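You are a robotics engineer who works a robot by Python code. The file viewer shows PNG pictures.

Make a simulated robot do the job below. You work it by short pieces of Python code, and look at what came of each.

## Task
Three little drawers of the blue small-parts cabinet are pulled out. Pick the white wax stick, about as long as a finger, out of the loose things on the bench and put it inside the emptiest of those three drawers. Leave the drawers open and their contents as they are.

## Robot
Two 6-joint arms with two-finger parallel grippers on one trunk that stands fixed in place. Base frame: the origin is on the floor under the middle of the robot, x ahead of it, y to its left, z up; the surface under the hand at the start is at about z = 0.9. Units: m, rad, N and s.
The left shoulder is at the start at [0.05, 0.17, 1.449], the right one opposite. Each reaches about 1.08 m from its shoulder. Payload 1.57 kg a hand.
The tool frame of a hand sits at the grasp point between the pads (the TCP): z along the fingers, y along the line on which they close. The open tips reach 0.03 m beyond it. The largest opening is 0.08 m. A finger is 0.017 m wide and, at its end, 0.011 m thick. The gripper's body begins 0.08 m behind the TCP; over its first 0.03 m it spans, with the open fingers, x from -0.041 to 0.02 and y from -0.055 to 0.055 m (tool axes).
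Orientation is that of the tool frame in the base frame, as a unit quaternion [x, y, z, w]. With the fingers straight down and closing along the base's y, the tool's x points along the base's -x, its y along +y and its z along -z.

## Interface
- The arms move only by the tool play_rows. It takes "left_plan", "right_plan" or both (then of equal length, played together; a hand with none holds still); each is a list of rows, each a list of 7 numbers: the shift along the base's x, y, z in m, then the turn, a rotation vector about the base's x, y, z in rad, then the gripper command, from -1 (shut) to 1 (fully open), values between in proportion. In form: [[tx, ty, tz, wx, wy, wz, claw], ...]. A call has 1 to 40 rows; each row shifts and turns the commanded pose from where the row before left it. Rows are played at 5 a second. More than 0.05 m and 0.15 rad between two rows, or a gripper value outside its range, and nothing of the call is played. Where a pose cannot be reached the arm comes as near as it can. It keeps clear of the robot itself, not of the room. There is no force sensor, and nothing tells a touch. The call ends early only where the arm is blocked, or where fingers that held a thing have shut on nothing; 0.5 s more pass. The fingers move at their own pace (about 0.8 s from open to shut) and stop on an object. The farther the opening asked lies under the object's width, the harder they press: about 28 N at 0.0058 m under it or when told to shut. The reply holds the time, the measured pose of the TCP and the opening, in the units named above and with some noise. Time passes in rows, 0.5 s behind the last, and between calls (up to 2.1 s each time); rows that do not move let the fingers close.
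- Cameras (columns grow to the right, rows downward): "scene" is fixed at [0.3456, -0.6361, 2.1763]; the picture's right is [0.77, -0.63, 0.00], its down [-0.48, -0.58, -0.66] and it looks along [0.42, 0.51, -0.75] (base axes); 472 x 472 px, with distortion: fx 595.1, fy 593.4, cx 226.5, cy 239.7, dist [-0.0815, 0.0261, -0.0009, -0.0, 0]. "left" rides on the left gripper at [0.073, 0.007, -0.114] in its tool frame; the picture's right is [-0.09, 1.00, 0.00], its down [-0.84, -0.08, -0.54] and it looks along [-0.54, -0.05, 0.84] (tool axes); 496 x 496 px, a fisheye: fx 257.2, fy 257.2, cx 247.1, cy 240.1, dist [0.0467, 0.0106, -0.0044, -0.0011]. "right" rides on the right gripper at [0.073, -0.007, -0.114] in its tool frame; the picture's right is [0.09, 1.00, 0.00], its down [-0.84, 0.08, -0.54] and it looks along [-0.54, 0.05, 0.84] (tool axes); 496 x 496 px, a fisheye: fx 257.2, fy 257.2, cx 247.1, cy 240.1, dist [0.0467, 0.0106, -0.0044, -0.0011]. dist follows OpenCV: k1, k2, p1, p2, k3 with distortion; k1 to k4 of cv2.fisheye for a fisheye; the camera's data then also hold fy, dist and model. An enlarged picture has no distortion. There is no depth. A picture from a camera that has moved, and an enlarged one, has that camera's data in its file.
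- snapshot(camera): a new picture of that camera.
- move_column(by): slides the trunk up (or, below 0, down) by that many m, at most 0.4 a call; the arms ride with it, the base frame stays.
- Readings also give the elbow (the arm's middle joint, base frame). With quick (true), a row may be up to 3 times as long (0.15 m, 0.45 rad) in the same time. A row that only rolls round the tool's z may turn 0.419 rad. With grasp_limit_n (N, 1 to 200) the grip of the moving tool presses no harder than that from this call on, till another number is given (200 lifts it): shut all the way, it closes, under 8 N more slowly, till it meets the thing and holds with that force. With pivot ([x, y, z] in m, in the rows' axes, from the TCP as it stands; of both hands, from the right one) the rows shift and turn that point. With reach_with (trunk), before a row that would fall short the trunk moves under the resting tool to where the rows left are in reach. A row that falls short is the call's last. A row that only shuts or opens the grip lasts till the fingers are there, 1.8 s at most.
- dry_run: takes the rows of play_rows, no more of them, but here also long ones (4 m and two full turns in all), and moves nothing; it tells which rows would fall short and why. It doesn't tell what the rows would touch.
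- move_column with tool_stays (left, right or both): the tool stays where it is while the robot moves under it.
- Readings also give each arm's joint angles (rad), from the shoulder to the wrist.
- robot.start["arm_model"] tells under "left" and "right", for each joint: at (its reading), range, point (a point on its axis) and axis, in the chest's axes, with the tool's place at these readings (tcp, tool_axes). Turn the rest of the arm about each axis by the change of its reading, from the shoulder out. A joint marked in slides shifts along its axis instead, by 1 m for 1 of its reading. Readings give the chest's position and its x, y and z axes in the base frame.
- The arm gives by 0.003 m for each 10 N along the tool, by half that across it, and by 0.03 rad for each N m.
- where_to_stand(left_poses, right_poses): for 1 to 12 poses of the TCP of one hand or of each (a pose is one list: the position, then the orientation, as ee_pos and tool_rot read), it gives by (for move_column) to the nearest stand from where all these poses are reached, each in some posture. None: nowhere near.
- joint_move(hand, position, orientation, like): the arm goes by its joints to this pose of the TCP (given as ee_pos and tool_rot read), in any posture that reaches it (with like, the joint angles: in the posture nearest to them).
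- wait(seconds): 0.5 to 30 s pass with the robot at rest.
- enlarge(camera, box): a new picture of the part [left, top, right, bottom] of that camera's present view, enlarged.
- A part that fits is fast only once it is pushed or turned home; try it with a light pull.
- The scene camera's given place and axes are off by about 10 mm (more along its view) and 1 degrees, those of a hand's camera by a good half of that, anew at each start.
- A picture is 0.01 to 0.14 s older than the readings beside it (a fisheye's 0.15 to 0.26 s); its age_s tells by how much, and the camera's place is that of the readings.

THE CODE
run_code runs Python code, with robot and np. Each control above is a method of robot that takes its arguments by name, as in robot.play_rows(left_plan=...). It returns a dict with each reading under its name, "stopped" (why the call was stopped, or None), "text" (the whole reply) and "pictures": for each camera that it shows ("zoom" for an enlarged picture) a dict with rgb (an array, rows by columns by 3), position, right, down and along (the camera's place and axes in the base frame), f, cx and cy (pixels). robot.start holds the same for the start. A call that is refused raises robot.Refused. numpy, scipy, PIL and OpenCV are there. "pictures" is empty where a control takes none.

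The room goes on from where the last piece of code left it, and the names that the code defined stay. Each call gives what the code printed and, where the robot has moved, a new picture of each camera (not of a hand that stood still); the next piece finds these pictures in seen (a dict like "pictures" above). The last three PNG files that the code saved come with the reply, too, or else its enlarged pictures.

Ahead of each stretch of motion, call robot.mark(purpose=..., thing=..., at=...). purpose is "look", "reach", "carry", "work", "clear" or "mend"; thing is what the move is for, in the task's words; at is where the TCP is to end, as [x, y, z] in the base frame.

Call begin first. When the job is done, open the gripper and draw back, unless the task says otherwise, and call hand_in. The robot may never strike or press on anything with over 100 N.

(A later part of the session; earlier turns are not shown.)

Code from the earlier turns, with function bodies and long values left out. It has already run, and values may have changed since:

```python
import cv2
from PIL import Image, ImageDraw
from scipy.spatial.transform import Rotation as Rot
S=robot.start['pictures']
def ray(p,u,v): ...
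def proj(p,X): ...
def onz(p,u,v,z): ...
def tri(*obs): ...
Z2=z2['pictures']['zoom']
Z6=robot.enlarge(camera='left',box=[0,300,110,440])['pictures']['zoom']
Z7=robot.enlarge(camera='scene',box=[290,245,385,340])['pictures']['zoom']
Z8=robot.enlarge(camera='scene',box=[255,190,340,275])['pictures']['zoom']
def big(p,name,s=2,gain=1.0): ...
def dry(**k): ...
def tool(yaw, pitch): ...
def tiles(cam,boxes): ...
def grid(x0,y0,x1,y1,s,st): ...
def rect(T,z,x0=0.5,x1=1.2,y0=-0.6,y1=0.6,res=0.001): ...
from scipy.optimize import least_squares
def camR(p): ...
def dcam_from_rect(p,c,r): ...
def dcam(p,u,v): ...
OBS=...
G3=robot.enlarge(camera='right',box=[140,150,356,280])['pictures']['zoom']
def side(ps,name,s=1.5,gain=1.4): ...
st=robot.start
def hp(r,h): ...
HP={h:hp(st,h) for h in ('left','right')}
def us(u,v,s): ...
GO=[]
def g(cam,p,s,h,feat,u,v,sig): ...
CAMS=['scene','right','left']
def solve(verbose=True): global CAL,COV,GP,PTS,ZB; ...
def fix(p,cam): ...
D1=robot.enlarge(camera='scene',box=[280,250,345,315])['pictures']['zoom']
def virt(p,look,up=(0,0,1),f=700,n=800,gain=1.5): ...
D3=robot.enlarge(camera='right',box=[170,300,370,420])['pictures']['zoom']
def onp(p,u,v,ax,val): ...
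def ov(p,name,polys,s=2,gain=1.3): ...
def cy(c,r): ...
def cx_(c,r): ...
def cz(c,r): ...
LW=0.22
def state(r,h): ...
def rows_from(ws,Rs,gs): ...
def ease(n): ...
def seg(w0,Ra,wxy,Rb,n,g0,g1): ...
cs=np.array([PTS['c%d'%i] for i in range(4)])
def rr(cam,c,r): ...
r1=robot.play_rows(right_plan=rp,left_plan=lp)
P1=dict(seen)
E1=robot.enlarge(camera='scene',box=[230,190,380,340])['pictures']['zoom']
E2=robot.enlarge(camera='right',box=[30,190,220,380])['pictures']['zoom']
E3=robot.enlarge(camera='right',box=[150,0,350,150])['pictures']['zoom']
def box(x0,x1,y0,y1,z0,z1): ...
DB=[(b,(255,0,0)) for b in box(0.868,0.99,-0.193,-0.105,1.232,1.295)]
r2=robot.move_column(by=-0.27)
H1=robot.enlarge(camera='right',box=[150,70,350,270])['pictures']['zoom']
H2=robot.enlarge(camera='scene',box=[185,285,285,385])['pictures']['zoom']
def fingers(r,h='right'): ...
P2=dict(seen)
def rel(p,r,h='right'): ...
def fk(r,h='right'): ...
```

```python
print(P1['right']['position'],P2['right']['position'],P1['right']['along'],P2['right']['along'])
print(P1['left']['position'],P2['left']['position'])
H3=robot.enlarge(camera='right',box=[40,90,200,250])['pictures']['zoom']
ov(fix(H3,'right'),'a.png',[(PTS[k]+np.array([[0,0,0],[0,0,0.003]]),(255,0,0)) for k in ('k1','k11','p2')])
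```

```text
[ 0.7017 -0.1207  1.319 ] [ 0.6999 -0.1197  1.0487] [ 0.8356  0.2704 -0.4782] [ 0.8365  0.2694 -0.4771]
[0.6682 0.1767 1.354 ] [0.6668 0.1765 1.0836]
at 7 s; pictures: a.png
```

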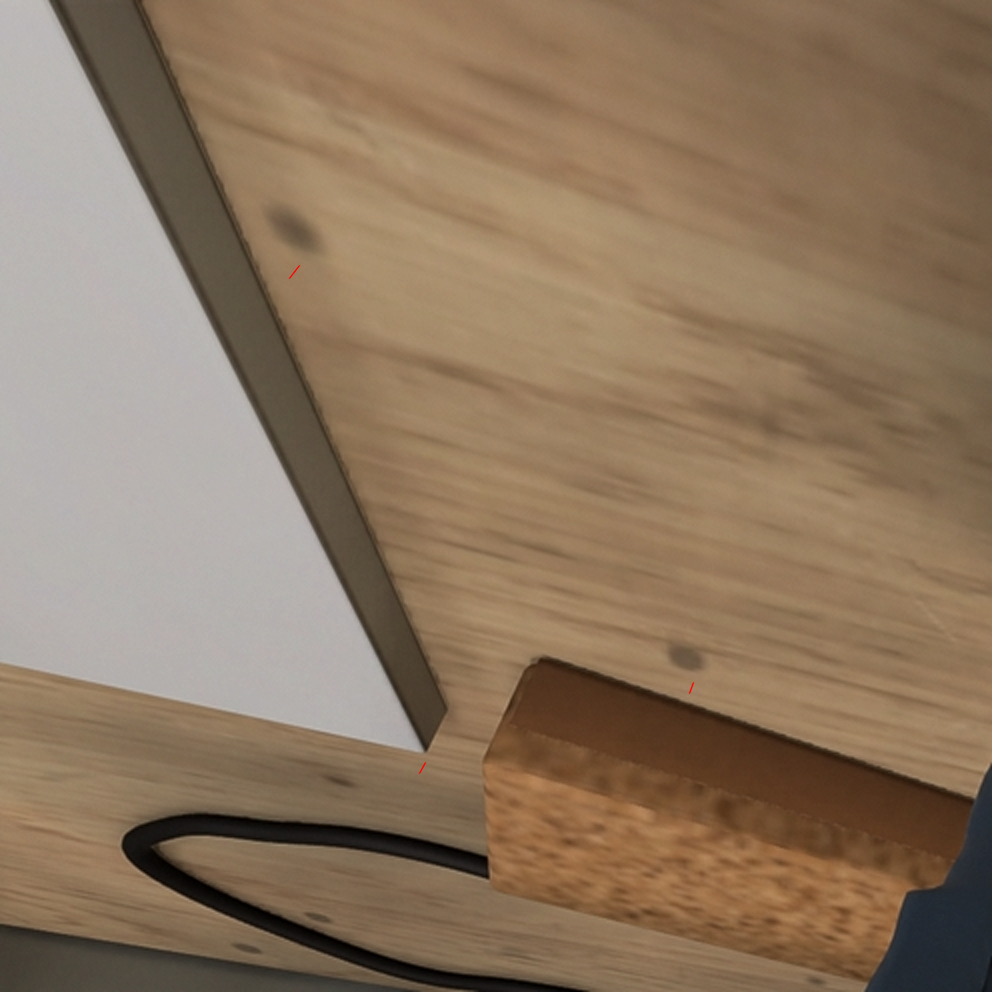

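```python
def add(cam,p,s,d,sig):
    for n,(u,v) in d.items(): OBS.append((cam,p,dcam(p,*us(u,v,s)),n,sig))
add('right',E3,2,dict(c0=(539,177),c1=(591,180),c2=(506,526),c3=(548,528),k1=(252,502),k11=(131,161),p2=(101,574),p1=(526,745),p5=(822,862),k7=(851,849)),0.0015)
add('right',H1,2,dict(c0=(493,268),c1=(617,279),c2=(453,688),c3=(530,694),p1=(500,891),p1b=(502,830)),0.002)
add('right',H3,2,dict(k1=(686,657),k11=(294,228),p2=(425,751)),0.002)
add('scene',H2,2,dict(p1=(741,337),p1b=(738,372),c0=(419,822),c1=(373,790),c2=(615,586),c3=(569,558)),0.0005)
for i,o in enumerate(OBS):
    if o[3]=='p1b': OBS[i]=(o[0],o[1],o[2],'kp1',o[4])
def key(o): return (o[0],)+tuple(np.round(o[1]['position'],4))
TOOLCAM={}
def solve(verbose=True):
    global CAL,PTS,GP,ZB,COV,PN
    names=sorted({o[3] for o in OBS});ix={n:i for i,n in enumerate(names)}
    keys=sorted({key(o) for o in OBS if o[0]!='scene'});nk=len(keys)
    P0=[]
    for n in names:
        A=np.zeros((3,3));b=np.zeros(3)
        for o in OBS:
            if o[3]==n:
                d=camR(o[1])@o[2];M=np.eye(3)-np.outer(d,d);A+=M;b+=M@o[1]['position']
        P0.append(np.linalg.solve(A,b))
    x0=np.r_[np.zeros(18),[0.0085,0.028,0.02,0.02,0.038,-0.085,0.0],0.9,np.zeros(6*nk),np.ravel(P0)]
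    AL=OBS+GO
    ci=np.array([CAMS.index(o[0]) for o in AL]);Rn=np.array([camR(o[1]) for o in AL]);Pn=np.array([o[1]['position'] for o in AL]);D=np.array([o[2] for o in AL]);sg=np.array([o[-1] for o in AL]);pi=[ix[o[3]] for o in OBS]
    ki=np.array([keys.index(key(o)) if o[0]!='scene' else nk for o in OBS]+[nk]*len(GO))
    kk=[ix[n] for n in names if n[0]=='k']
    def res(x):
        c=x[:18].reshape(3,6);gp=x[18:25];zb=x[25];pn=x[26:26+6*nk].reshape(-1,6);P=x[26+6*nk:].reshape(-1,3)
        Xg=[]
        for o in GO:
            t,R,w=o[3];f=o[4]
            q=[f[1]*gp[0],f[2]*(w/2+gp[6]),gp[1]] if f[0]=='t' else [gp[2],f[2]*gp[3+f[1]],gp[5]]
            Xg.append(t+R@q)
        X=np.vstack([P[pi],Xg]);cc=c[ci]+np.vstack([pn,np.zeros(6)])[ki]
        q=np.einsum('nji,nj->ni',Rn,X-Pn)-cc[:,:3]
        q=Rot.from_rotvec(cc[:,3:]).inv().apply(q);q/=np.linalg.norm(q,axis=1)[:,None]
        r=((q-D)/sg[:,None]).ravel()
        pr=(c/np.array([[.007,.007,.015,.012,.012,.012],[.004,.004,.006,.007,.007,.007],[.004,.004,.006,.007,.007,.007]])).ravel()
        return np.r_[r,pr,(pn/[.0007,.0007,.0007,.0015,.0015,.0015]).ravel(),(gp[0]-0.0085)/0.001,(gp[1]-0.03)/0.003,(gp[2]-0.02)/0.003,gp[6]/0.0005,(zb-0.9)/0.03,(P[kk,2]-zb)/0.0005]
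    s=least_squares(res,x0,loss='soft_l1',f_scale=2,x_scale=0.01)
    c=s.x[:18].reshape(3,6);CAL=dict(zip(CAMS,c));PN=dict(zip(keys,s.x[26:26+6*nk].reshape(-1,6)));PTS=dict(zip(names,s.x[26+6*nk:].reshape(-1,3)));GP=s.x[18:25];ZB=s.x[25]
    COV=np.sqrt(np.diag(np.linalg.inv(s.jac.T@s.jac)))
    print(c,'\n',GP,COV[18:25],ZB,COV[25]);print(PN)
    r=np.linalg.norm(s.fun[:3*len(D)].reshape(-1,3),axis=1);print('rms',np.sqrt((r**2).mean()),[(AL[i][0],AL[i][-2],float(round(r[i],1))) for i in np.argsort(-r)[:8]])
    if verbose:
        for n in names:
            if n[0] in 'cp': print(n,PTS[n])
def fix(p,cam):
    c=CAL[cam]+PN.get(key((cam,p)),0);R=camR(p);q=dict(p);q['position']=p['position']+R@c[:3];R2=R@Rot.from_rotvec(c[3:]).as_matrix()
    q['right'],q['down'],q['along']=R2.T;return q
solve()
print([f[0][1:3] for f in fingers(r2)])
```

```text
[[ 0.0072  0.003   0.0217  0.0035 -0.013  -0.011 ]
 [-0.0013 -0.006   0.0104 -0.0052 -0.0057 -0.0107]
 [ 0.0015  0.0054  0.0068 -0.0073  0.0045 -0.0005]] 
 [ 0.0078  0.03    0.0198  0.0182  0.0333 -0.089   0.0009] [0.0002 0.0016 0.0006 0.0002 0.0004 0.0015 0.0003] 0.9010484509225583 0.0016744844682193916
{('left', np.float64(0.7212), np.float64(0.1753), np.float64(1.341)): array([-0.0001, -0.    ,  0.0002, -0.0004, -0.0008, -0.0007]), ('right', np.float64(0.6999), np.float64(-0.1197), np.float64(1.0487)): array([-0.0007,  0.0003,  0.0001, -0.0005, -0.0005, -0.0007]), ('right', np.float64(0.7017), np.float64(-0.1207), np.float64(1.319)): array([ 0.0008,  0.0001,  0.0002, -0.0002,  0.0004,  0.0014]), ('right', np.float64(0.7211), np.float64(-0.1764), np.float64(1.3417)): array([-0.0003, -0.0003,  0.0001,  0.0003, -0.0008, -0.001 ])}
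rms 0.9191141298049565 [('scene', 'k12', 4.7), ('scene', 'k1', 3.7), ('left', 'k12', 3.0), ('scene', 'k3', 2.8), ('right', 'k3', 2.3), ('scene', 'k10', 1.3), ('scene', 'c3', 1.3), ('left', ('t', 1, -1), 1.2)]
c0 [ 0.7845 -0.0988  0.9143]
c1 [ 0.7807 -0.0842  0.9138]
c2 [ 0.8657 -0.0776  0.9151]
c3 [ 0.8618 -0.0632  0.9146]
p1 [ 0.9387 -0.0409  0.9179]
p2 [ 0.939  -0.2223  0.9127]
p3 [ 0.9385 -0.361   0.9137]
p4 [ 0.9382 -0.3924  0.9133]
p5 [0.9388 0.117  0.9191]
p6 [ 0.9368 -0.529   0.9159]
[array([[ 0.8261, -0.1009,  0.9549],
       [ 0.8394, -0.0974,  0.9624]]), array([[ 0.8166, -0.0647,  0.9548],
       [ 0.8299, -0.0612,  0.9624]])]
at 7 s; pictures: none, as the robot has not moved
```

```python
cs=np.array([PTS['c%d'%i] for i in range(4)])
r3=robot.move_column(by=-0.0515);print(r3['text'])
r4=robot.play_rows(right_plan=[[0,0,0,0,0,0,-1]],grasp_limit_n=15);print(r4['text'])
K1=robot.enlarge(camera='right',box=[160,100,340,280])['pictures']['zoom']
K2=robot.enlarge(camera='scene',box=[190,305,280,395])['pictures']['zoom']
ov(fix(K1,'right'),'a.png',[(cs[[0,1,3,2,0]],(255,0,0))]);ov(fix(K2,'scene'),'b.png',[(cs[[0,1,3,2,0]],(255,0,0))])
```

```text
t: 8.6
left_ee_pos: [0.7957, 0.1699, 1.0815]
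left_tool_rot: [0.0, 0.776, 0.002, 0.63]
left_gripper_width: 0.0797
left_joint angles: [0.0, 0.0, 0.037, 0.091, 0.007, -0.206, -0.01]
left_elbow: [0.4785, 0.1717, 1.1257]
right_ee_pos: [0.8138, -0.0831, 0.9333]
right_tool_rot: [-0.124, 0.961, 0.031, 0.246]
right_gripper_width: 0.0357
right_joint angles: [-0.091, 0.0, 0.11, 0.154, 0.087, -1.077, -0.188]
right_elbow: [0.6065, -0.1171, 1.1283]
trunk travel left (down, up): [-0.633, 0.337]
chest position: [0.0018, -0.0006, 1.1271]
chest axes: [[1.0, 0.0, -0.0013], [0.0, 1.0, -0.0001], [0.0013, 0.0001, 1.0]]
t: 10.7
left_ee_pos: [0.7958, 0.1698, 1.0813]
left_tool_rot: [0.001, 0.776, 0.001, 0.63]
left_gripper_width: 0.0797
left_joint angles: [0.0, 0.0, 0.037, 0.091, 0.007, -0.206, -0.01]
left_elbow: [0.4805, 0.1694, 1.1282]
right_ee_pos: [0.8137, -0.0832, 0.9333]
right_tool_rot: [-0.124, 0.961, 0.031, 0.247]
right_gripper_width: 0.0151
right_joint angles: [-0.091, 0.0, 0.11, 0.154, 0.089, -1.077, -0.188]
right_elbow: [0.6103, -0.1199, 1.1267]
right joints allow a turn about the tool's z of: [3.142, -2.793]
trunk travel left (down, up): [-0.633, 0.337]
chest position: [0.0018, -0.0006, 1.1271]
chest axes: [[1.0, 0.0, -0.0013], [0.0, 1.0, -0.0001], [0.0013, 0.0001, 1.0]]
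at 11 s; pictures: scene, right, left, a.png, b.png
```

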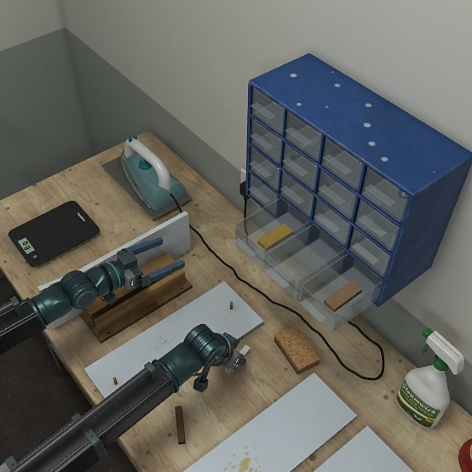

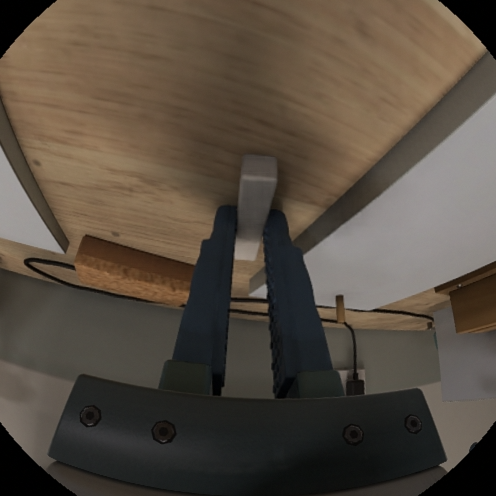

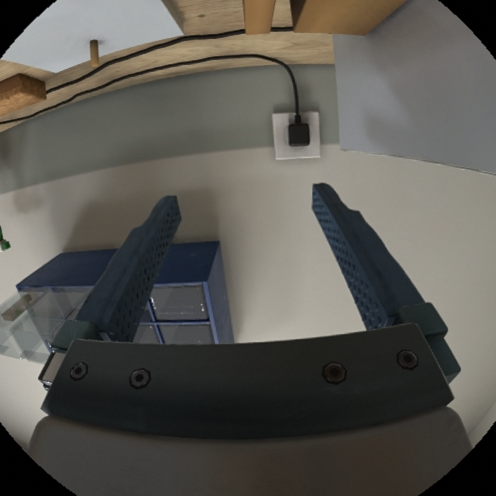

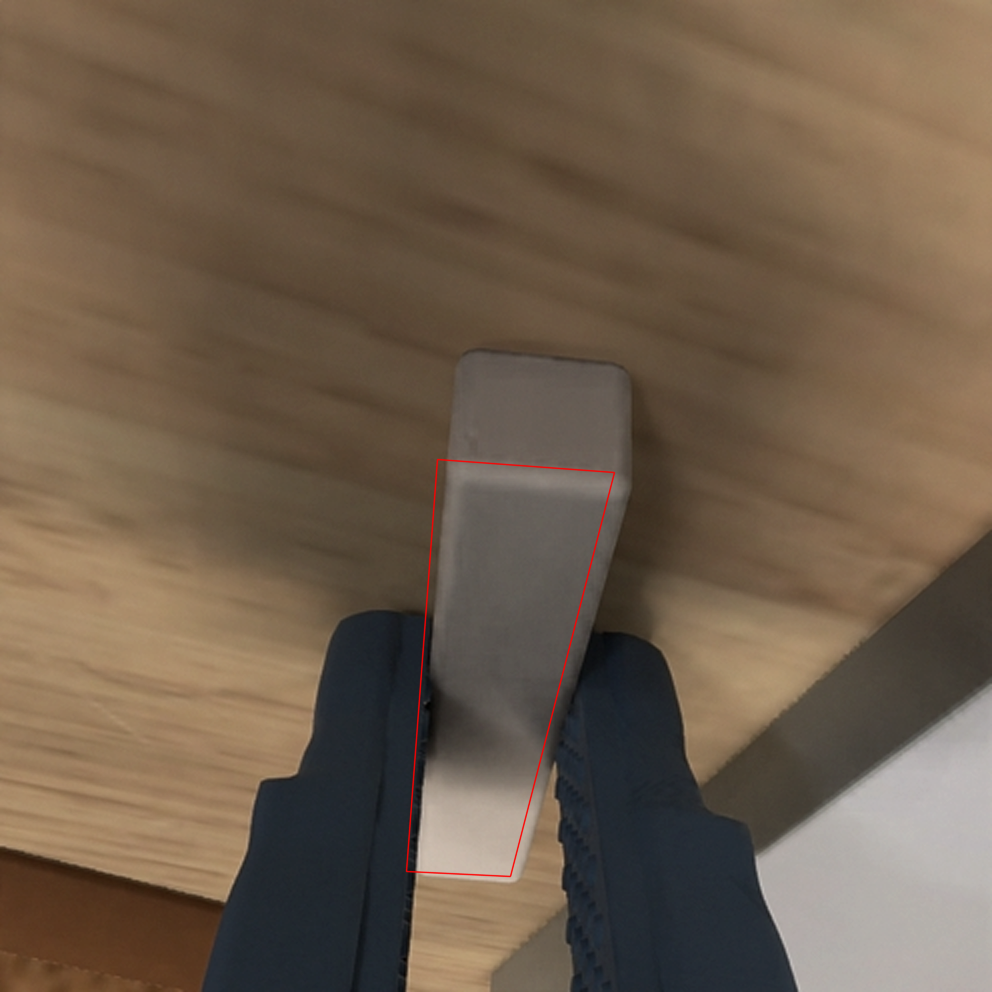

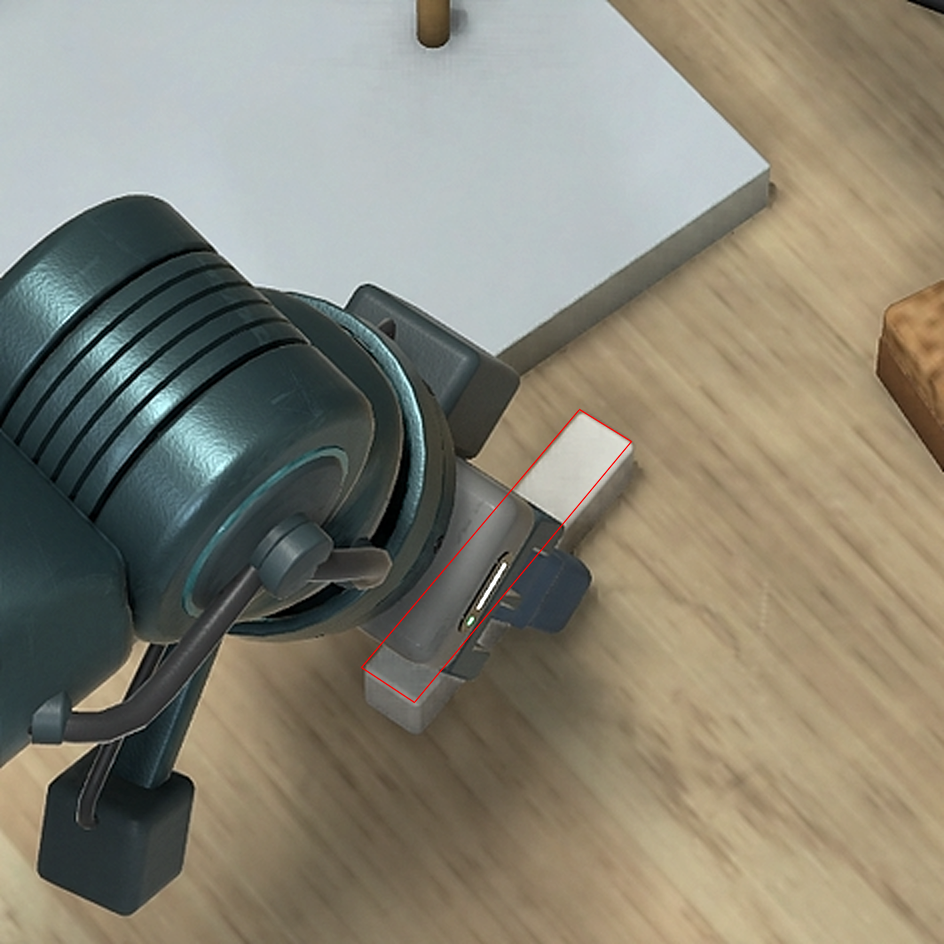

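```python
fD1,fD3,fZ6,fZ7,fZ8,fE1,fE2=fix(D1,'scene'),fix(D3,'right'),fix(Z6,'left'),fix(Z7,'scene'),fix(Z8,'scene'),fix(E1,'scene'),fix(E2,'right')
print('handle tip',tri((fD1,*us(806-755,447,1.6)),(fD3,*us(282,536,2)),(fE2,*us(376,340,2))))
print('bottom -y',tri((fD1,*us(932-755,578,1.6)),(fD3,*us(205,347,2)),(fE2,*us(403,163,2))))
print('floor -y',tri((fD1,*us(932-755,548,1.6)),(fD3,*us(213,374,2)),(fE2,*us(412,189,2))))
print('rim -y',tri((fD1,*us(960-755,355,1.6)),(fE2,*us(217,526,2))))
print('frame',tri((fZ8,311,171),(fZ6,*us(345,368,1.6))),tri((fZ7,*us(447,42,1.6)),(fZ6,*us(148,376,1.6)),(fE2,*us(407,641,2))))
print('upper handle tip',tri((fE1,*us(655,269,2)),(fE2,*us(174,853,2))))
print('rim +y',onp(fE1,*us(234,400,2),2,1.292),'back floor +y',onp(fE1,*us(560,305,2),2,1.232))
tG,RG,_=hp(r4,'right')
stick=np.vstack([cs,cs*[1,1,0]+[0,0,0.9005]]);stick_t=(stick-tG)@RG;print(stick_t)
```

```text
handle tip (array([ 0.8531, -0.1765,  1.2652]), [0.0005937553515933748, 0.0004349254315298321, 0.0009794833140804166])
bottom -y (array([ 0.8713, -0.1911,  1.2285]), [0.000965041377271911, 0.0003125228773620379, 0.0012760767409476007])
floor -y (array([ 0.873 , -0.1889,  1.2322]), [0.0014415409918851268, 0.00022608823290733022, 0.0013268741263150528])
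rim -y (array([ 0.8706, -0.1912,  1.2895]), [0.0012218175215636393, 0.0012218175215636454])
frame (array([ 0.9907, -0.0998,  1.2961]), [0.00013665399036984433, 0.00013665399036986645]) (array([ 0.9912, -0.1977,  1.296 ]), [0.00047969594274370047, 0.0010374773750092526, 0.0007370713404031065])
upper handle tip (array([ 0.956 , -0.198 ,  1.3457]), [0.016963485574618332, 0.016963485574618454])
rim +y [ 0.8688 -0.1078  1.292 ] back floor +y [ 1.0163 -0.1078  1.232 ]
[[ 0.0373 -0.0077  0.0012]
 [ 0.0376  0.0074  0.0016]
 [-0.0365 -0.0077  0.0408]
 [-0.0362  0.0072  0.0413]
 [ 0.044  -0.0077  0.0132]
 [ 0.044   0.0074  0.0132]
 [-0.0295 -0.0077  0.0537]
 [-0.0294  0.0072  0.0536]]
at 11 s; pictures: none, as the robot has not moved
```

```python
WZ=tG[2]-LW*RG[2,2]+0.332
sc_t=stick_t.mean(0)
def dens(P,n=25):
    P=np.array(P,float);return np.vstack([np.linspace(P[i],P[(i+1)%len(P)],n) for i in range(len(P))])
parts=dict(stick=stick_t[[0,2,6,4]][:,[0,2]],finger=[[.0085,.03],[-.0085,.03],[-.013,-.08],[.013,-.08]],body=[[.02,-.08],[-.041,-.08],[-.05,-.16],[.035,-.16],[.035,-.11],[.02,-.11]],cam=[[.055,-.1],[.105,-.1],[.105,-.15],[.055,-.15]])
def rc(a,b,c,d):return [[a,c],[b,c],[b,d],[a,d]]
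obst=dict(front=rc(.868,.871,1.228,1.29),handle=rc(.853,.868,1.263,1.267),face=rc(.988,1.0,1.292,1.52),h2=rc(.973,.99,1.335,1.341),h3=rc(.973,.99,1.409,1.415))
def place(P,wx,th):
    R=tool(0,th).as_matrix();P=np.array(P,float);Q=np.array([wx,0,WZ])+np.c_[P[:,0],0*P[:,0],P[:,1]+LW]@R.T;return Q[:,[0,2]]
def wx_for(xc,th): return xc-place([sc_t[[0,2]]],0,th)[0,0]
from scipy.spatial.distance import cdist
from scipy.interpolate import PchipInterpolator as PC
def clear(wx,th,names):
    return min((round(float(cdist(place(dens(parts[a]),wx,th),dens(obst[b],60)).min()),4),a,b) for a in names for b in obst)
kp=np.array([[0.79,1.10],[0.86,1.10],[0.903,1.08],[0.921,1.0],[0.926,0.87],[0.929,0.72],[0.938,0.5]])
def curve(kp,n):
    L=np.r_[0,np.cumsum(np.hypot(np.diff(kp[:,0]),0.3*np.diff(kp[:,1])))];return PC(L/L[-1],kp)(ease(n))
path=curve(kp,20)
im=np.full((800,900,3),255,np.uint8)
def dr(P,c):cv2.polylines(im,[np.int32(np.c_[(np.array(P)[:,0]-0.66)*2400,(1.53-np.array(P)[:,1])*2400])],True,c,1,cv2.LINE_AA)
for o in obst.values():dr(o,(0,0,255))
dr(rc(.868,1.018,1.228,1.231),(0,0,255))
for i,(xc,th) in enumerate(path):
    wx=wx_for(xc,th);print(round(xc,3),round(th,3),round(wx,3),clear(wx,th,parts))
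    dr(place(parts['stick'],wx,th),(255,0,0))
    if i in (9,20):
        for a in parts: dr(place(parts[a],wx,th),(0,0,0))
print(place(parts['stick'],wx,th))
Image.fromarray(im).save('a.png')
```

```text
0.79 1.1 0.571 (0.0802, 'stick', 'front')
0.797 1.1 0.578 (0.0765, 'stick', 'front')
0.806 1.1 0.587 (0.0714, 'stick', 'front')
0.817 1.1 0.599 (0.0649, 'stick', 'front')
0.831 1.1 0.612 (0.0574, 'stick', 'front')
0.846 1.1 0.627 (0.0489, 'stick', 'front')
0.862 1.1 0.644 (0.0396, 'stick', 'front')
0.881 1.095 0.663 (0.0283, 'stick', 'front')
0.899 1.084 0.682 (0.02, 'stick', 'front')
0.914 1.05 0.701 (0.0173, 'stick', 'front')
0.922 0.989 0.717 (0.0112, 'stick', 'h2')
0.925 0.925 0.729 (0.0135, 'stick', 'front')
0.926 0.86 0.741 (0.0136, 'stick', 'front')
0.927 0.798 0.753 (0.0144, 'stick', 'front')
0.929 0.739 0.765 (0.0152, 'stick', 'front')
0.93 0.684 0.777 (0.0166, 'stick', 'front')
0.932 0.634 0.789 (0.0184, 'stick', 'front')
0.934 0.589 0.799 (0.0203, 'stick', 'front')
0.935 0.552 0.809 (0.0222, 'stick', 'front')
0.937 0.522 0.817 (0.0238, 'stick', 'front')
0.938 0.5 0.823 (0.0251, 'stick', 'front')
[[0.8961 1.2461]
 [0.98   1.2467]
 [0.9799 1.232 ]
 [0.8961 1.2323]]
at 11 s; pictures: a.png
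```

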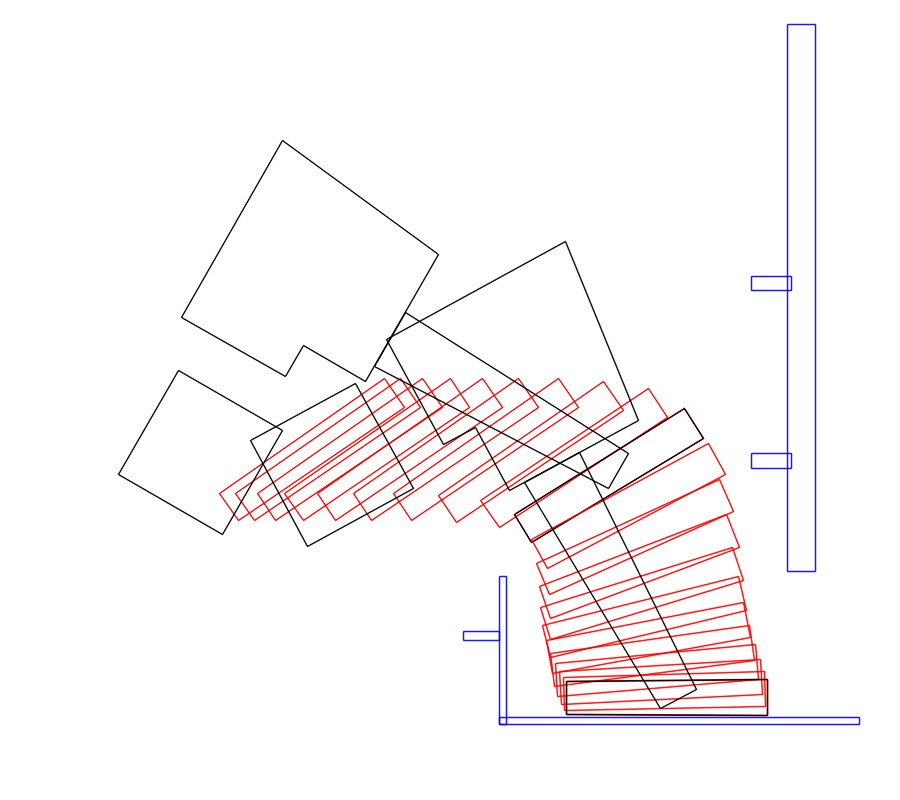

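```python
YD=-0.149
tf=np.array([wx_for(0.938,0.5),YD,WZ])+LW*tool(0,0.5).as_matrix()[:,2]
robot.mark(purpose='carry',thing='white wax stick',at=[float(v) for v in tf])
w0,Ra=state(r4,'right');c0=tG+RG@sc_t;Rb=tool(0,1.10);rv=(Rb*Ra.inv()).as_rotvec()
s=ease(10);Rs=[Rot.from_rotvec(rv*k)*Ra for k in s];ws=[]
for k,R in zip(s,Rs):
    c=c0[:2]+(np.array([0.79,YD])-c0[:2])*k**1.7
    ws.append(np.r_[c-R.apply(sc_t+[0,0,LW])[:2],w0[2]])
rp=rows_from(ws,Rs,[-1]*11)
d=robot.dry_run(right_plan=rp);print(d['text'])
if 'every row' in d['text']:
    r5=robot.play_rows(right_plan=rp);print(r5['text'])
    t,R,w=hp(r5,'right');print(t+stick_t@R.T)
    if r5['stopped'] is None and w>0.012 and (t+stick_t@R.T)[:,0].max()<0.836:
        r6=robot.move_column(by=0.332);print(r6['text'])
```

```text
every row is in reach
t: 13.2
left_ee_pos: [0.7959, 0.1698, 1.0816]
left_tool_rot: [0.001, 0.777, 0.001, 0.63]
left_gripper_width: 0.0797
left_joint angles: [0.0, 0.0, 0.038, 0.091, 0.007, -0.209, -0.009]
left_elbow: [0.4805, 0.1694, 1.1282]
right_ee_pos: [0.768, -0.1477, 1.0255]
right_tool_rot: [0.002, 0.853, 0.002, 0.521]
right_gripper_width: 0.0151
right_joint angles: [-0.042, 0.0, 0.04, 0.082, -0.08, -0.475, 0.096]
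right_elbow: [0.4713, -0.1532, 1.1291]
right joints allow a turn about the tool's z of: [2.793, -3.142]
trunk travel left (down, up): [-0.633, 0.337]
chest position: [0.0015, -0.0, 1.1282]
chest axes: [[1.0, 0.0, -0.0012], [0.0, 1.0, 0.0], [0.0012, 0.0, 1.0]]
[[ 0.752  -0.1552  0.9917]
 [ 0.7523 -0.1401  0.9914]
 [ 0.821  -0.1556  1.0393]
 [ 0.8213 -0.1407  1.0389]
 [ 0.7597 -0.1551  0.9803]
 [ 0.7597 -0.14    0.9804]
 [ 0.8292 -0.1555  1.0272]
 [ 0.8292 -0.1406  1.0273]]
t: 14.8
left_ee_pos: [0.7967, 0.1694, 1.1465]
left_tool_rot: [0.002, 0.772, -0.001, 0.636]
left_gripper_width: 0.0797
left_joint angles: [0.0, 0.0, 0.037, 0.091, 0.007, -0.192, -0.01]
left_elbow: [0.476, 0.1734, 1.1897]
right_ee_pos: [0.7678, -0.1495, 1.0928]
right_tool_rot: [0.001, 0.849, -0.001, 0.529]
right_gripper_width: 0.0
right_joint angles: [-0.042, 0.0, 0.038, 0.08, -0.091, -0.457, 0.101]
right_elbow: [0.4696, -0.1528, 1.1922]
trunk travel left (down, up): [-0.697, 0.273]
chest position: [0.002, 0.0011, 1.1904]
chest axes: [[1.0, 0.0, -0.0018], [0.0, 1.0, 0.0], [0.0018, 0.0, 1.0]]
stopped: the held thing left the tool; the commanded pose is now the measured one
at 15 s; pictures: scene, right, left
```

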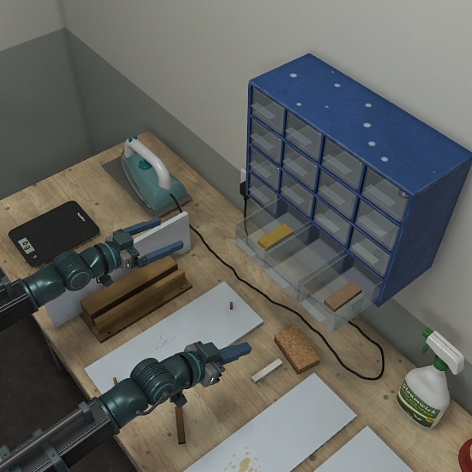

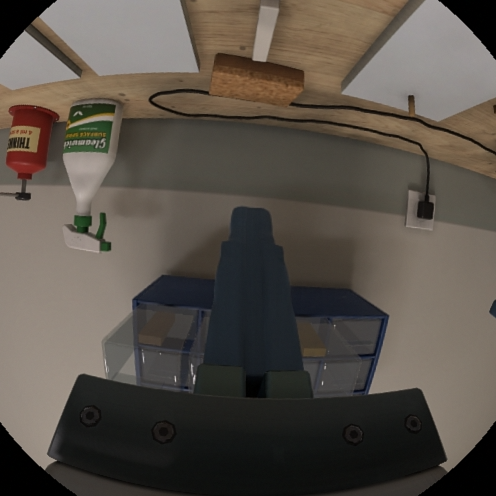

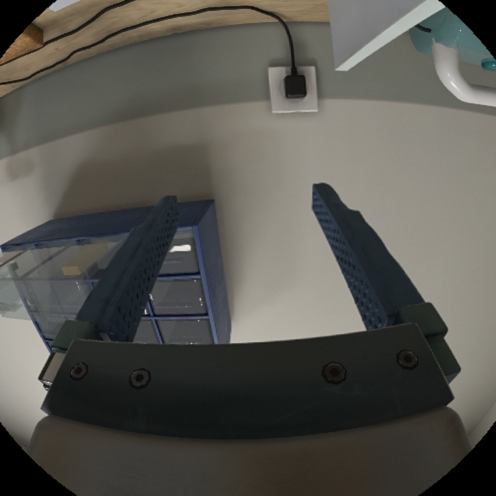

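```python
P6=dict(seen);print(r5['pictures'].keys(),r4['pictures'].keys())
M1=robot.enlarge(camera='scene',box=[225,315,325,415])['pictures']['zoom']
M2=robot.enlarge(camera='right',box=[200,0,320,120])['pictures']['zoom']
ov(fix(M1,'scene'),'a.png',[]);ov(fix(M2,'right'),'b.png',[])
if 'right' in r5['pictures']: side([r4['pictures']['right'],r5['pictures']['right']],'c.png',1.6,1.4)
```

```text
dict_keys([]) dict_keys([])
at 15 s; pictures: a.png, b.png
```

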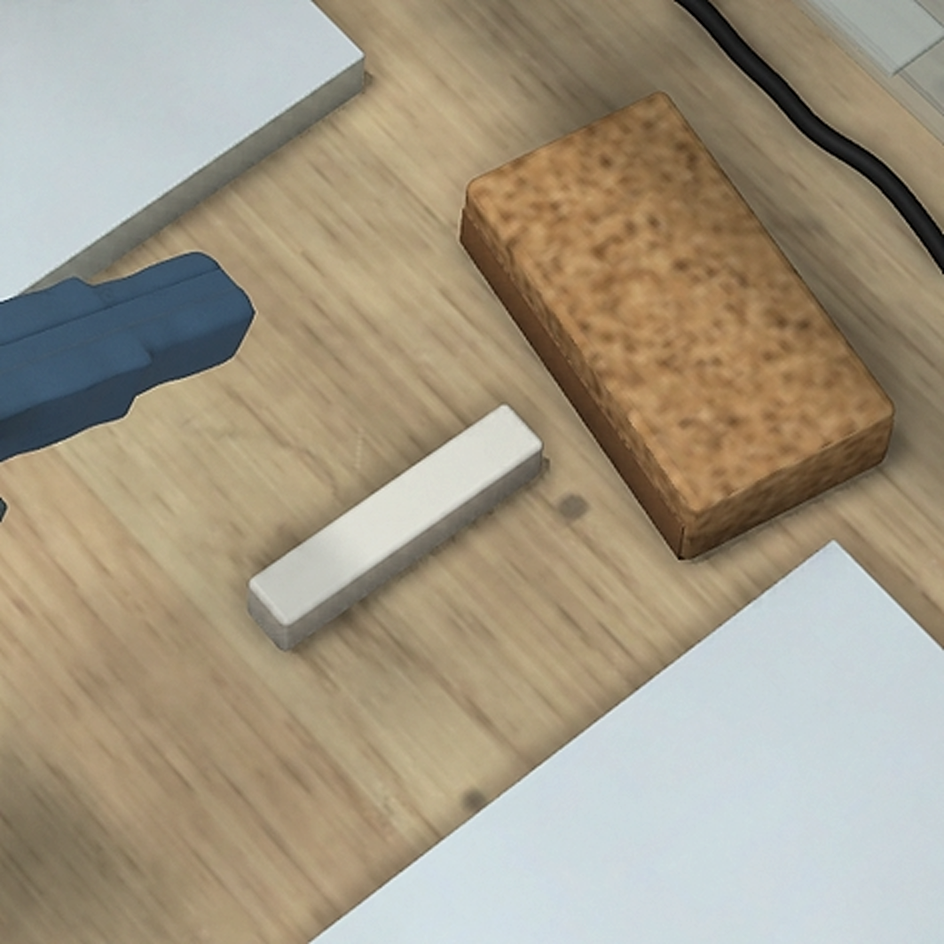

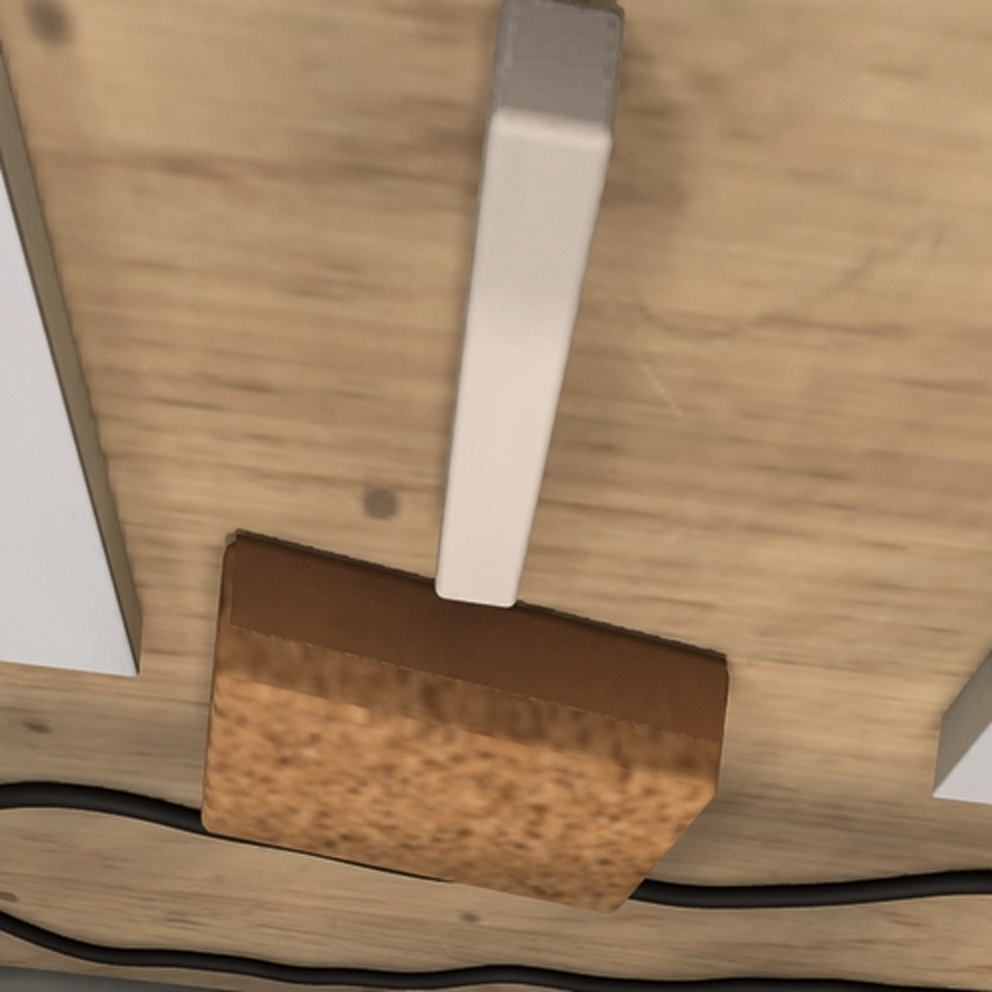

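```python
add('scene',M1,2,dict(d0=(287,625),d1=(249,582),d2=(543,443),d3=(505,403),k1=(572,506),k11=(474,799),p2=(833,541)),0.0005)
add('right',M2,2,dict(d0=(490,119),d1=(611,130),d2=(436,598),d3=(517,607),k1=(380,501),k11=(52,20),p2=(137,675),p1=(934,794),kp1=(941,716)),0.002)
OBS[:]=[o for o in OBS if not (o[3] in('k12','k3') or (o[3]=='k1' and o[1] is S['scene']))]
solve(False)
cs=np.array([PTS['d%d'%i] for i in range(4)]);SC=cs.mean(0);ax=(cs[2]+cs[3]-cs[0]-cs[1])/2;YAW=np.arctan2(ax[1],ax[0]);print(cs,SC,YAW,np.linalg.norm(ax))
print('cork corner then/now',onz(fix(Z2,'scene'),382,204,0.901),onz(fix(M1,'scene'),*us(682,558,2),0.901))
PG=0.43
Rg=tool(YAW,PG);wg=SC-0.2455*Rg.as_matrix()[:,2]
w0,Ra=state(r6,'right');print(w0,wg)
rp=seg(w0,Ra,wg,Rg,10,-0.1,-0.1)
print(robot.dry_run(right_plan=rp)['text'])
```

```text
[[ 0.007   0.0054  0.0233  0.0052 -0.0127 -0.0113]
 [-0.0014 -0.0061  0.0117 -0.0049 -0.0043 -0.0109]
 [ 0.0014  0.0052  0.008  -0.0066  0.0065 -0.0016]] 
 [ 0.0078  0.0302  0.0195  0.0181  0.0331 -0.088   0.0006] [0.0002 0.0013 0.0006 0.0002 0.0004 0.0012 0.0003] 0.8989103225140687 0.0012545300729178716
{('left', np.float64(0.7212), np.float64(0.1753), np.float64(1.341)): array([-0.    ,  0.0002, -0.0001, -0.0005, -0.0001, -0.0005]), ('right', np.float64(0.6322), np.float64(-0.1542), np.float64(1.0779)): array([-0.0003,  0.0019, -0.0006, -0.0005,  0.0005, -0.0003]), ('right', np.float64(0.6999), np.float64(-0.1197), np.float64(1.0487)): array([-0.0004, -0.0002,  0.0007, -0.0002, -0.0005, -0.0002]), ('right', np.float64(0.7017), np.float64(-0.1207), np.float64(1.319)): array([ 0.0009, -0.0001,  0.0004, -0.0001,  0.0005,  0.0014]), ('right', np.float64(0.7211), np.float64(-0.1764), np.float64(1.3417)): array([-0.0002, -0.0001,  0.0004,  0.    , -0.0009, -0.001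 ])}
rms 0.7566428948702223 [('right', 'k11', 3.7), ('right', 'kp1', 2.5), ('right', 'p1', 2.2), ('right', 'p2', 2.0), ('scene', 'k2', 1.6), ('right', 'kp1', 1.3), ('right', ('t', -1, 1), 1.2), ('scene', 'k10', 1.2)]
[[ 0.8169 -0.1547  0.9125]
 [ 0.8173 -0.1397  0.9115]
 [ 0.9004 -0.1564  0.9138]
 [ 0.9009 -0.1412  0.9131]] [ 0.8589 -0.148   0.9127] -0.01956130338531209 0.08353982930759714
cork corner then/now [ 0.9138 -0.199   0.901 ] [ 0.9116 -0.1976  0.901 ]
[ 0.5703 -0.1489  1.1897] [ 0.7566 -0.146   1.1359]
every row is in reach
at 15 s; pictures: scene
```

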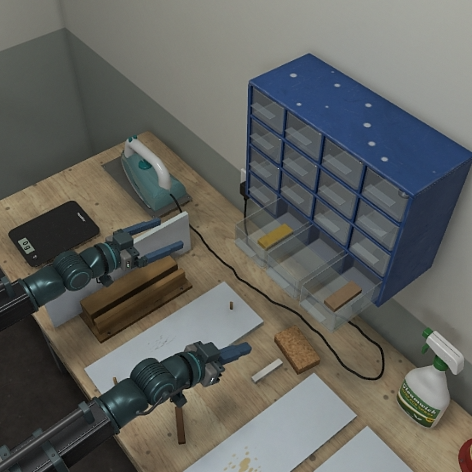

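```python
tg=wg+LW*Rg.as_matrix()[:,2];tg[2]=0.93
robot.mark(purpose='mend',thing='white wax stick',at=[float(v) for v in tg])
r7=robot.play_rows(right_plan=rp,grasp_limit_n=200);print(r7['text'])
N1=robot.enlarge(camera='right',box=[120,70,360,270])['pictures']['zoom']
N2=robot.enlarge(camera='scene',box=[225,315,325,415])['pictures']['zoom']
mk=[(cs[[0,1,3,2,0]],(255,0,0))]+fingers(r7)+[(PTS[k]+np.array([[0,0,0],[0,0,0.003]]),(255,0,0)) for k in ('k1','k11','p2','p1')]
ov(fix(N1,'right'),'a.png',mk);ov(fix(N2,'scene'),'b.png',mk)
```

```text
t: 17.2
left_ee_pos: [0.796, 0.1707, 1.1483]
left_tool_rot: [0.002, 0.772, -0.001, 0.636]
left_gripper_width: 0.0797
left_joint angles: [0.0, 0.0, 0.037, 0.091, 0.009, -0.192, -0.01]
left_elbow: [0.4785, 0.1731, 1.1938]
right_ee_pos: [0.8477, -0.1481, 0.9907]
right_tool_rot: [0.008, 0.977, -0.001, 0.212]
right_gripper_width: 0.036
right_joint angles: [-0.033, 0.0, 0.133, 0.173, -0.021, -1.141, 0.058]
right_elbow: [0.6557, -0.1485, 1.1903]
right joints allow a turn about the tool's z of: [2.967, -2.967]
trunk travel left (down, up): [-0.697, 0.273]
chest position: [0.0017, 0.0006, 1.1925]
chest axes: [[1.0, 0.0, -0.0016], [0.0, 1.0, 0.0], [0.0016, 0.0, 1.0]]
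at 17 s; pictures: scene, right, a.png, b.png
```

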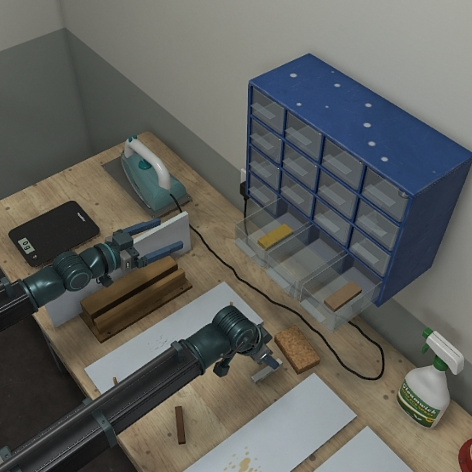

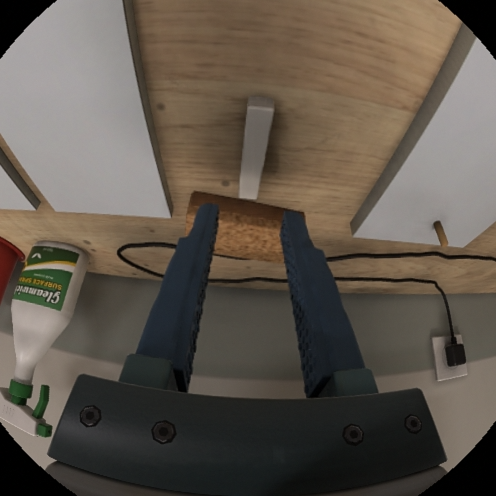

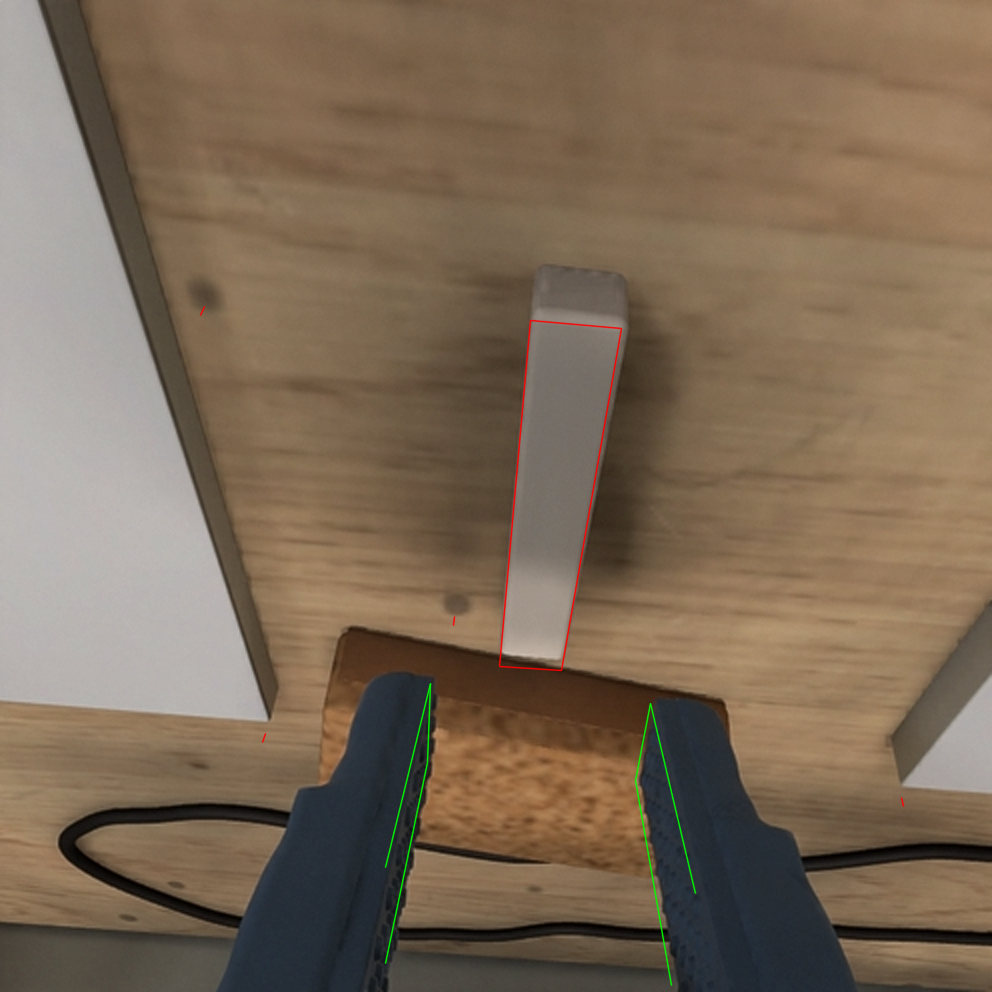

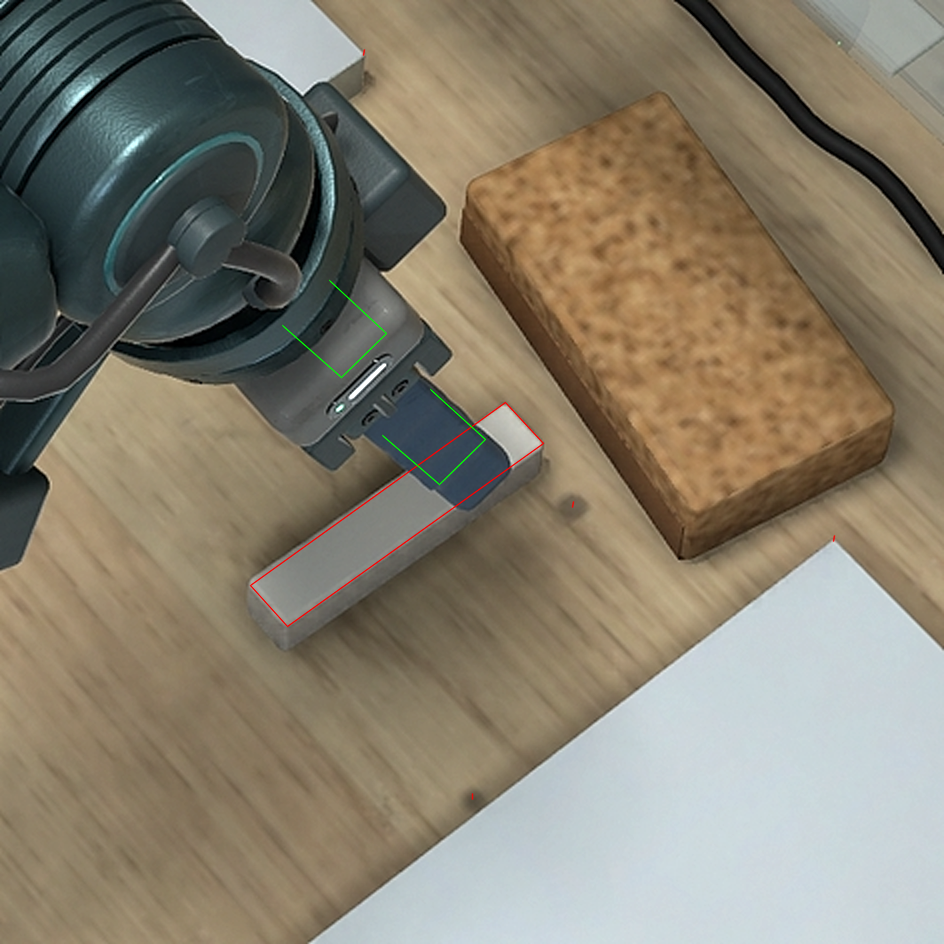

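```python
add('right',N1,2,dict(d0=(531,316),d1=(627,324),d2=(502,655),d3=(564,660),k1=(456,604),k11=(205,295),p2=(268,720),p1=(902,787),kp1=(893,741),k4=(128,917)),0.002)
solve(False)
cs=np.array([PTS['d%d'%i] for i in range(4)]);print(cs)
print([f[0][1:3] for f in fingers(r7)])
# tips as seen from the fitted camera pose
p=fix(N1,'right');t,R,w=hp(r7,'right');print(rel(N1,r7),fk(r7))
o,da=ray(p,*us(433,678,2));o,db=ray(p,*us(652,700,2))
da/=da@R[:,2];db/=db@R[:,2];k=(w+2*GP[6])/np.linalg.norm(da-db);print(k,o+k*da,o+k*db)
q=fix(G3,'right');t0,Rz,w_=HP['right'];o0,a=ray(q,*us(154,337,1.5));o0,b=ray(q,*us(607,380,1.5));a/=a@Rz[:,2];b/=b@Rz[:,2];k0=(w_+2*GP[6])/np.linalg.norm(a-b)
k1=(w_-w)/(np.linalg.norm(a-b)-np.linalg.norm(da-db));print(k0,k1,o+k0*da,o+k1*da)
```

```text
[[ 0.0062  0.0056  0.022   0.0055 -0.012  -0.0118]
 [-0.0014 -0.0063  0.0113 -0.0072 -0.0049 -0.0113]
 [ 0.0013  0.0052  0.0077 -0.0076  0.0068 -0.0014]] 
 [ 0.0078  0.03    0.0197  0.0182  0.0332 -0.0883  0.0007] [0.0002 0.0013 0.0006 0.0002 0.0004 0.0011 0.0003] 0.8981827593346046 0.001200473331338115
{('left', np.float64(0.7212), np.float64(0.1753), np.float64(1.341)): array([ 0.0001,  0.0001,  0.    , -0.0003,  0.0001, -0.0004]), ('right', np.float64(0.6322), np.float64(-0.1542), np.float64(1.0779)): array([-0.0001,  0.0015, -0.0005, -0.    ,  0.0006, -0.0001]), ('right', np.float64(0.6999), np.float64(-0.1197), np.float64(1.0487)): array([-0.0004, -0.0006,  0.001 ,  0.0003, -0.    ,  0.    ]), ('right', np.float64(0.7017), np.float64(-0.1207), np.float64(1.319)): array([ 0.001 , -0.0004,  0.0003,  0.0005,  0.0007,  0.0015]), ('right', np.float64(0.7211), np.float64(-0.1764), np.float64(1.3417)): array([-0.0002, -0.0004,  0.0006,  0.0007, -0.0008, -0.0007]), ('right', np.float64(0.7338), np.float64(-0.1519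), np.float64(1.0639)): array([-0.0002,  0.0012, -0.0004, -0.0045, -0.0011, -0.001 ])}
rms 0.8904930186045918 [('right', 'k11', 4.3), ('right', 'k4', 3.6), ('right', 'kp1', 2.9), ('right', 'p2', 2.2), ('right', 'p1', 2.1), ('scene', 'k2', 1.7), ('right', 'd1', 1.6), ('right', 'p2', 1.6)]
[[ 0.8186 -0.1548  0.9112]
 [ 0.8192 -0.1391  0.9097]
 [ 0.9009 -0.1564  0.9131]
 [ 0.9015 -0.1412  0.9125]]
[array([[ 0.8528, -0.1668,  0.9602],
       [ 0.8669, -0.167 ,  0.9666]]), array([[ 0.8534, -0.1295,  0.9602],
       [ 0.8675, -0.1297,  0.9667]])]
(array([ 0.0732, -0.0055, -0.1138]), array([-0.5398,  0.0485,  0.8404])) (array([ 0.8466, -0.1473,  0.9934]), array([ 0.01  ,  0.9769, -0.0006,  0.2136]))
0.13161865719791407 [ 0.8536 -0.1667  0.9608] [ 0.8545 -0.1294  0.961 ]
0.13075558431413314 0.13003109562173643 [ 0.8529 -0.1666  0.9614] [ 0.8523 -0.1666  0.9619]
at 17 s; pictures: none, as the robot has not moved
```

```python
OBS[:]=[o for o in OBS if o[1] is not M2]
solve(False)
cs=np.array([PTS['d%d'%i] for i in range(4)]);print(cs)
print([f[0][1:3] for f in fingers(r7)])
p=fix(N1,'right')
o,da=ray(p,*us(433,678,2));o,db=ray(p,*us(652,700,2))
da/=da@R[:,2];db/=db@R[:,2];k=(w+2*GP[6])/np.linalg.norm(da-db);print(k,o+k*da,o+k*db,o+k0*da)
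```

```text
[[ 0.0072  0.0045  0.0217  0.0046 -0.013  -0.0109]
 [-0.0014 -0.0062  0.0106 -0.0067 -0.0052 -0.0115]
 [ 0.0014  0.0053  0.007  -0.007   0.0064 -0.0014]] 
 [ 0.0078  0.03    0.0197  0.0182  0.0333 -0.0888  0.0008] [0.0002 0.0016 0.0006 0.0002 0.0004 0.0015 0.0003] 0.898894478931641 0.0016346197468349703
{('left', np.float64(0.7212), np.float64(0.1753), np.float64(1.341)): array([ 0.    ,  0.    , -0.    , -0.0001, -0.0001, -0.0005]), ('right', np.float64(0.6999), np.float64(-0.1197), np.float64(1.0487)): array([-0.0004, -0.0003,  0.0006,  0.0003,  0.0001, -0.0001]), ('right', np.float64(0.7017), np.float64(-0.1207), np.float64(1.319)): array([ 0.0011, -0.0002,  0.0002,  0.0004,  0.0007,  0.0015]), ('right', np.float64(0.7211), np.float64(-0.1764), np.float64(1.3417)): array([-0.0002, -0.0005,  0.0004,  0.001 , -0.0008, -0.0006]), ('right', np.float64(0.7338), np.float64(-0.1519), np.float64(1.0639)): array([-0.0004,  0.0017, -0.0006, -0.0036, -0.0009, -0.0013])}
rms 0.6793272226892465 [('right', 'k4', 3.6), ('scene', 'k2', 1.9), ('right', 'p2', 1.3), ('left', 'k7', 1.2), ('right', 'c1', 1.2), ('right', ('t', -1, 1), 1.2), ('scene', 'k10', 1.2), ('scene', 'c3', 1.1)]
[[ 0.8163 -0.1552  0.9154]
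 [ 0.8172 -0.1395  0.9134]
 [ 0.9    -0.1566  0.914 ]
 [ 0.9006 -0.1415  0.9134]]
[array([[ 0.8527, -0.167 ,  0.9601],
       [ 0.867 , -0.1672,  0.9666]]), array([[ 0.8533, -0.1293,  0.9602],
       [ 0.8676, -0.1296,  0.9666]])]
0.13295611121588122 [ 0.8541 -0.1671  0.9607] [ 0.855  -0.1295  0.9609] [ 0.8522 -0.1669  0.9622]
at 17 s; pictures: none, as the robot has not moved
```

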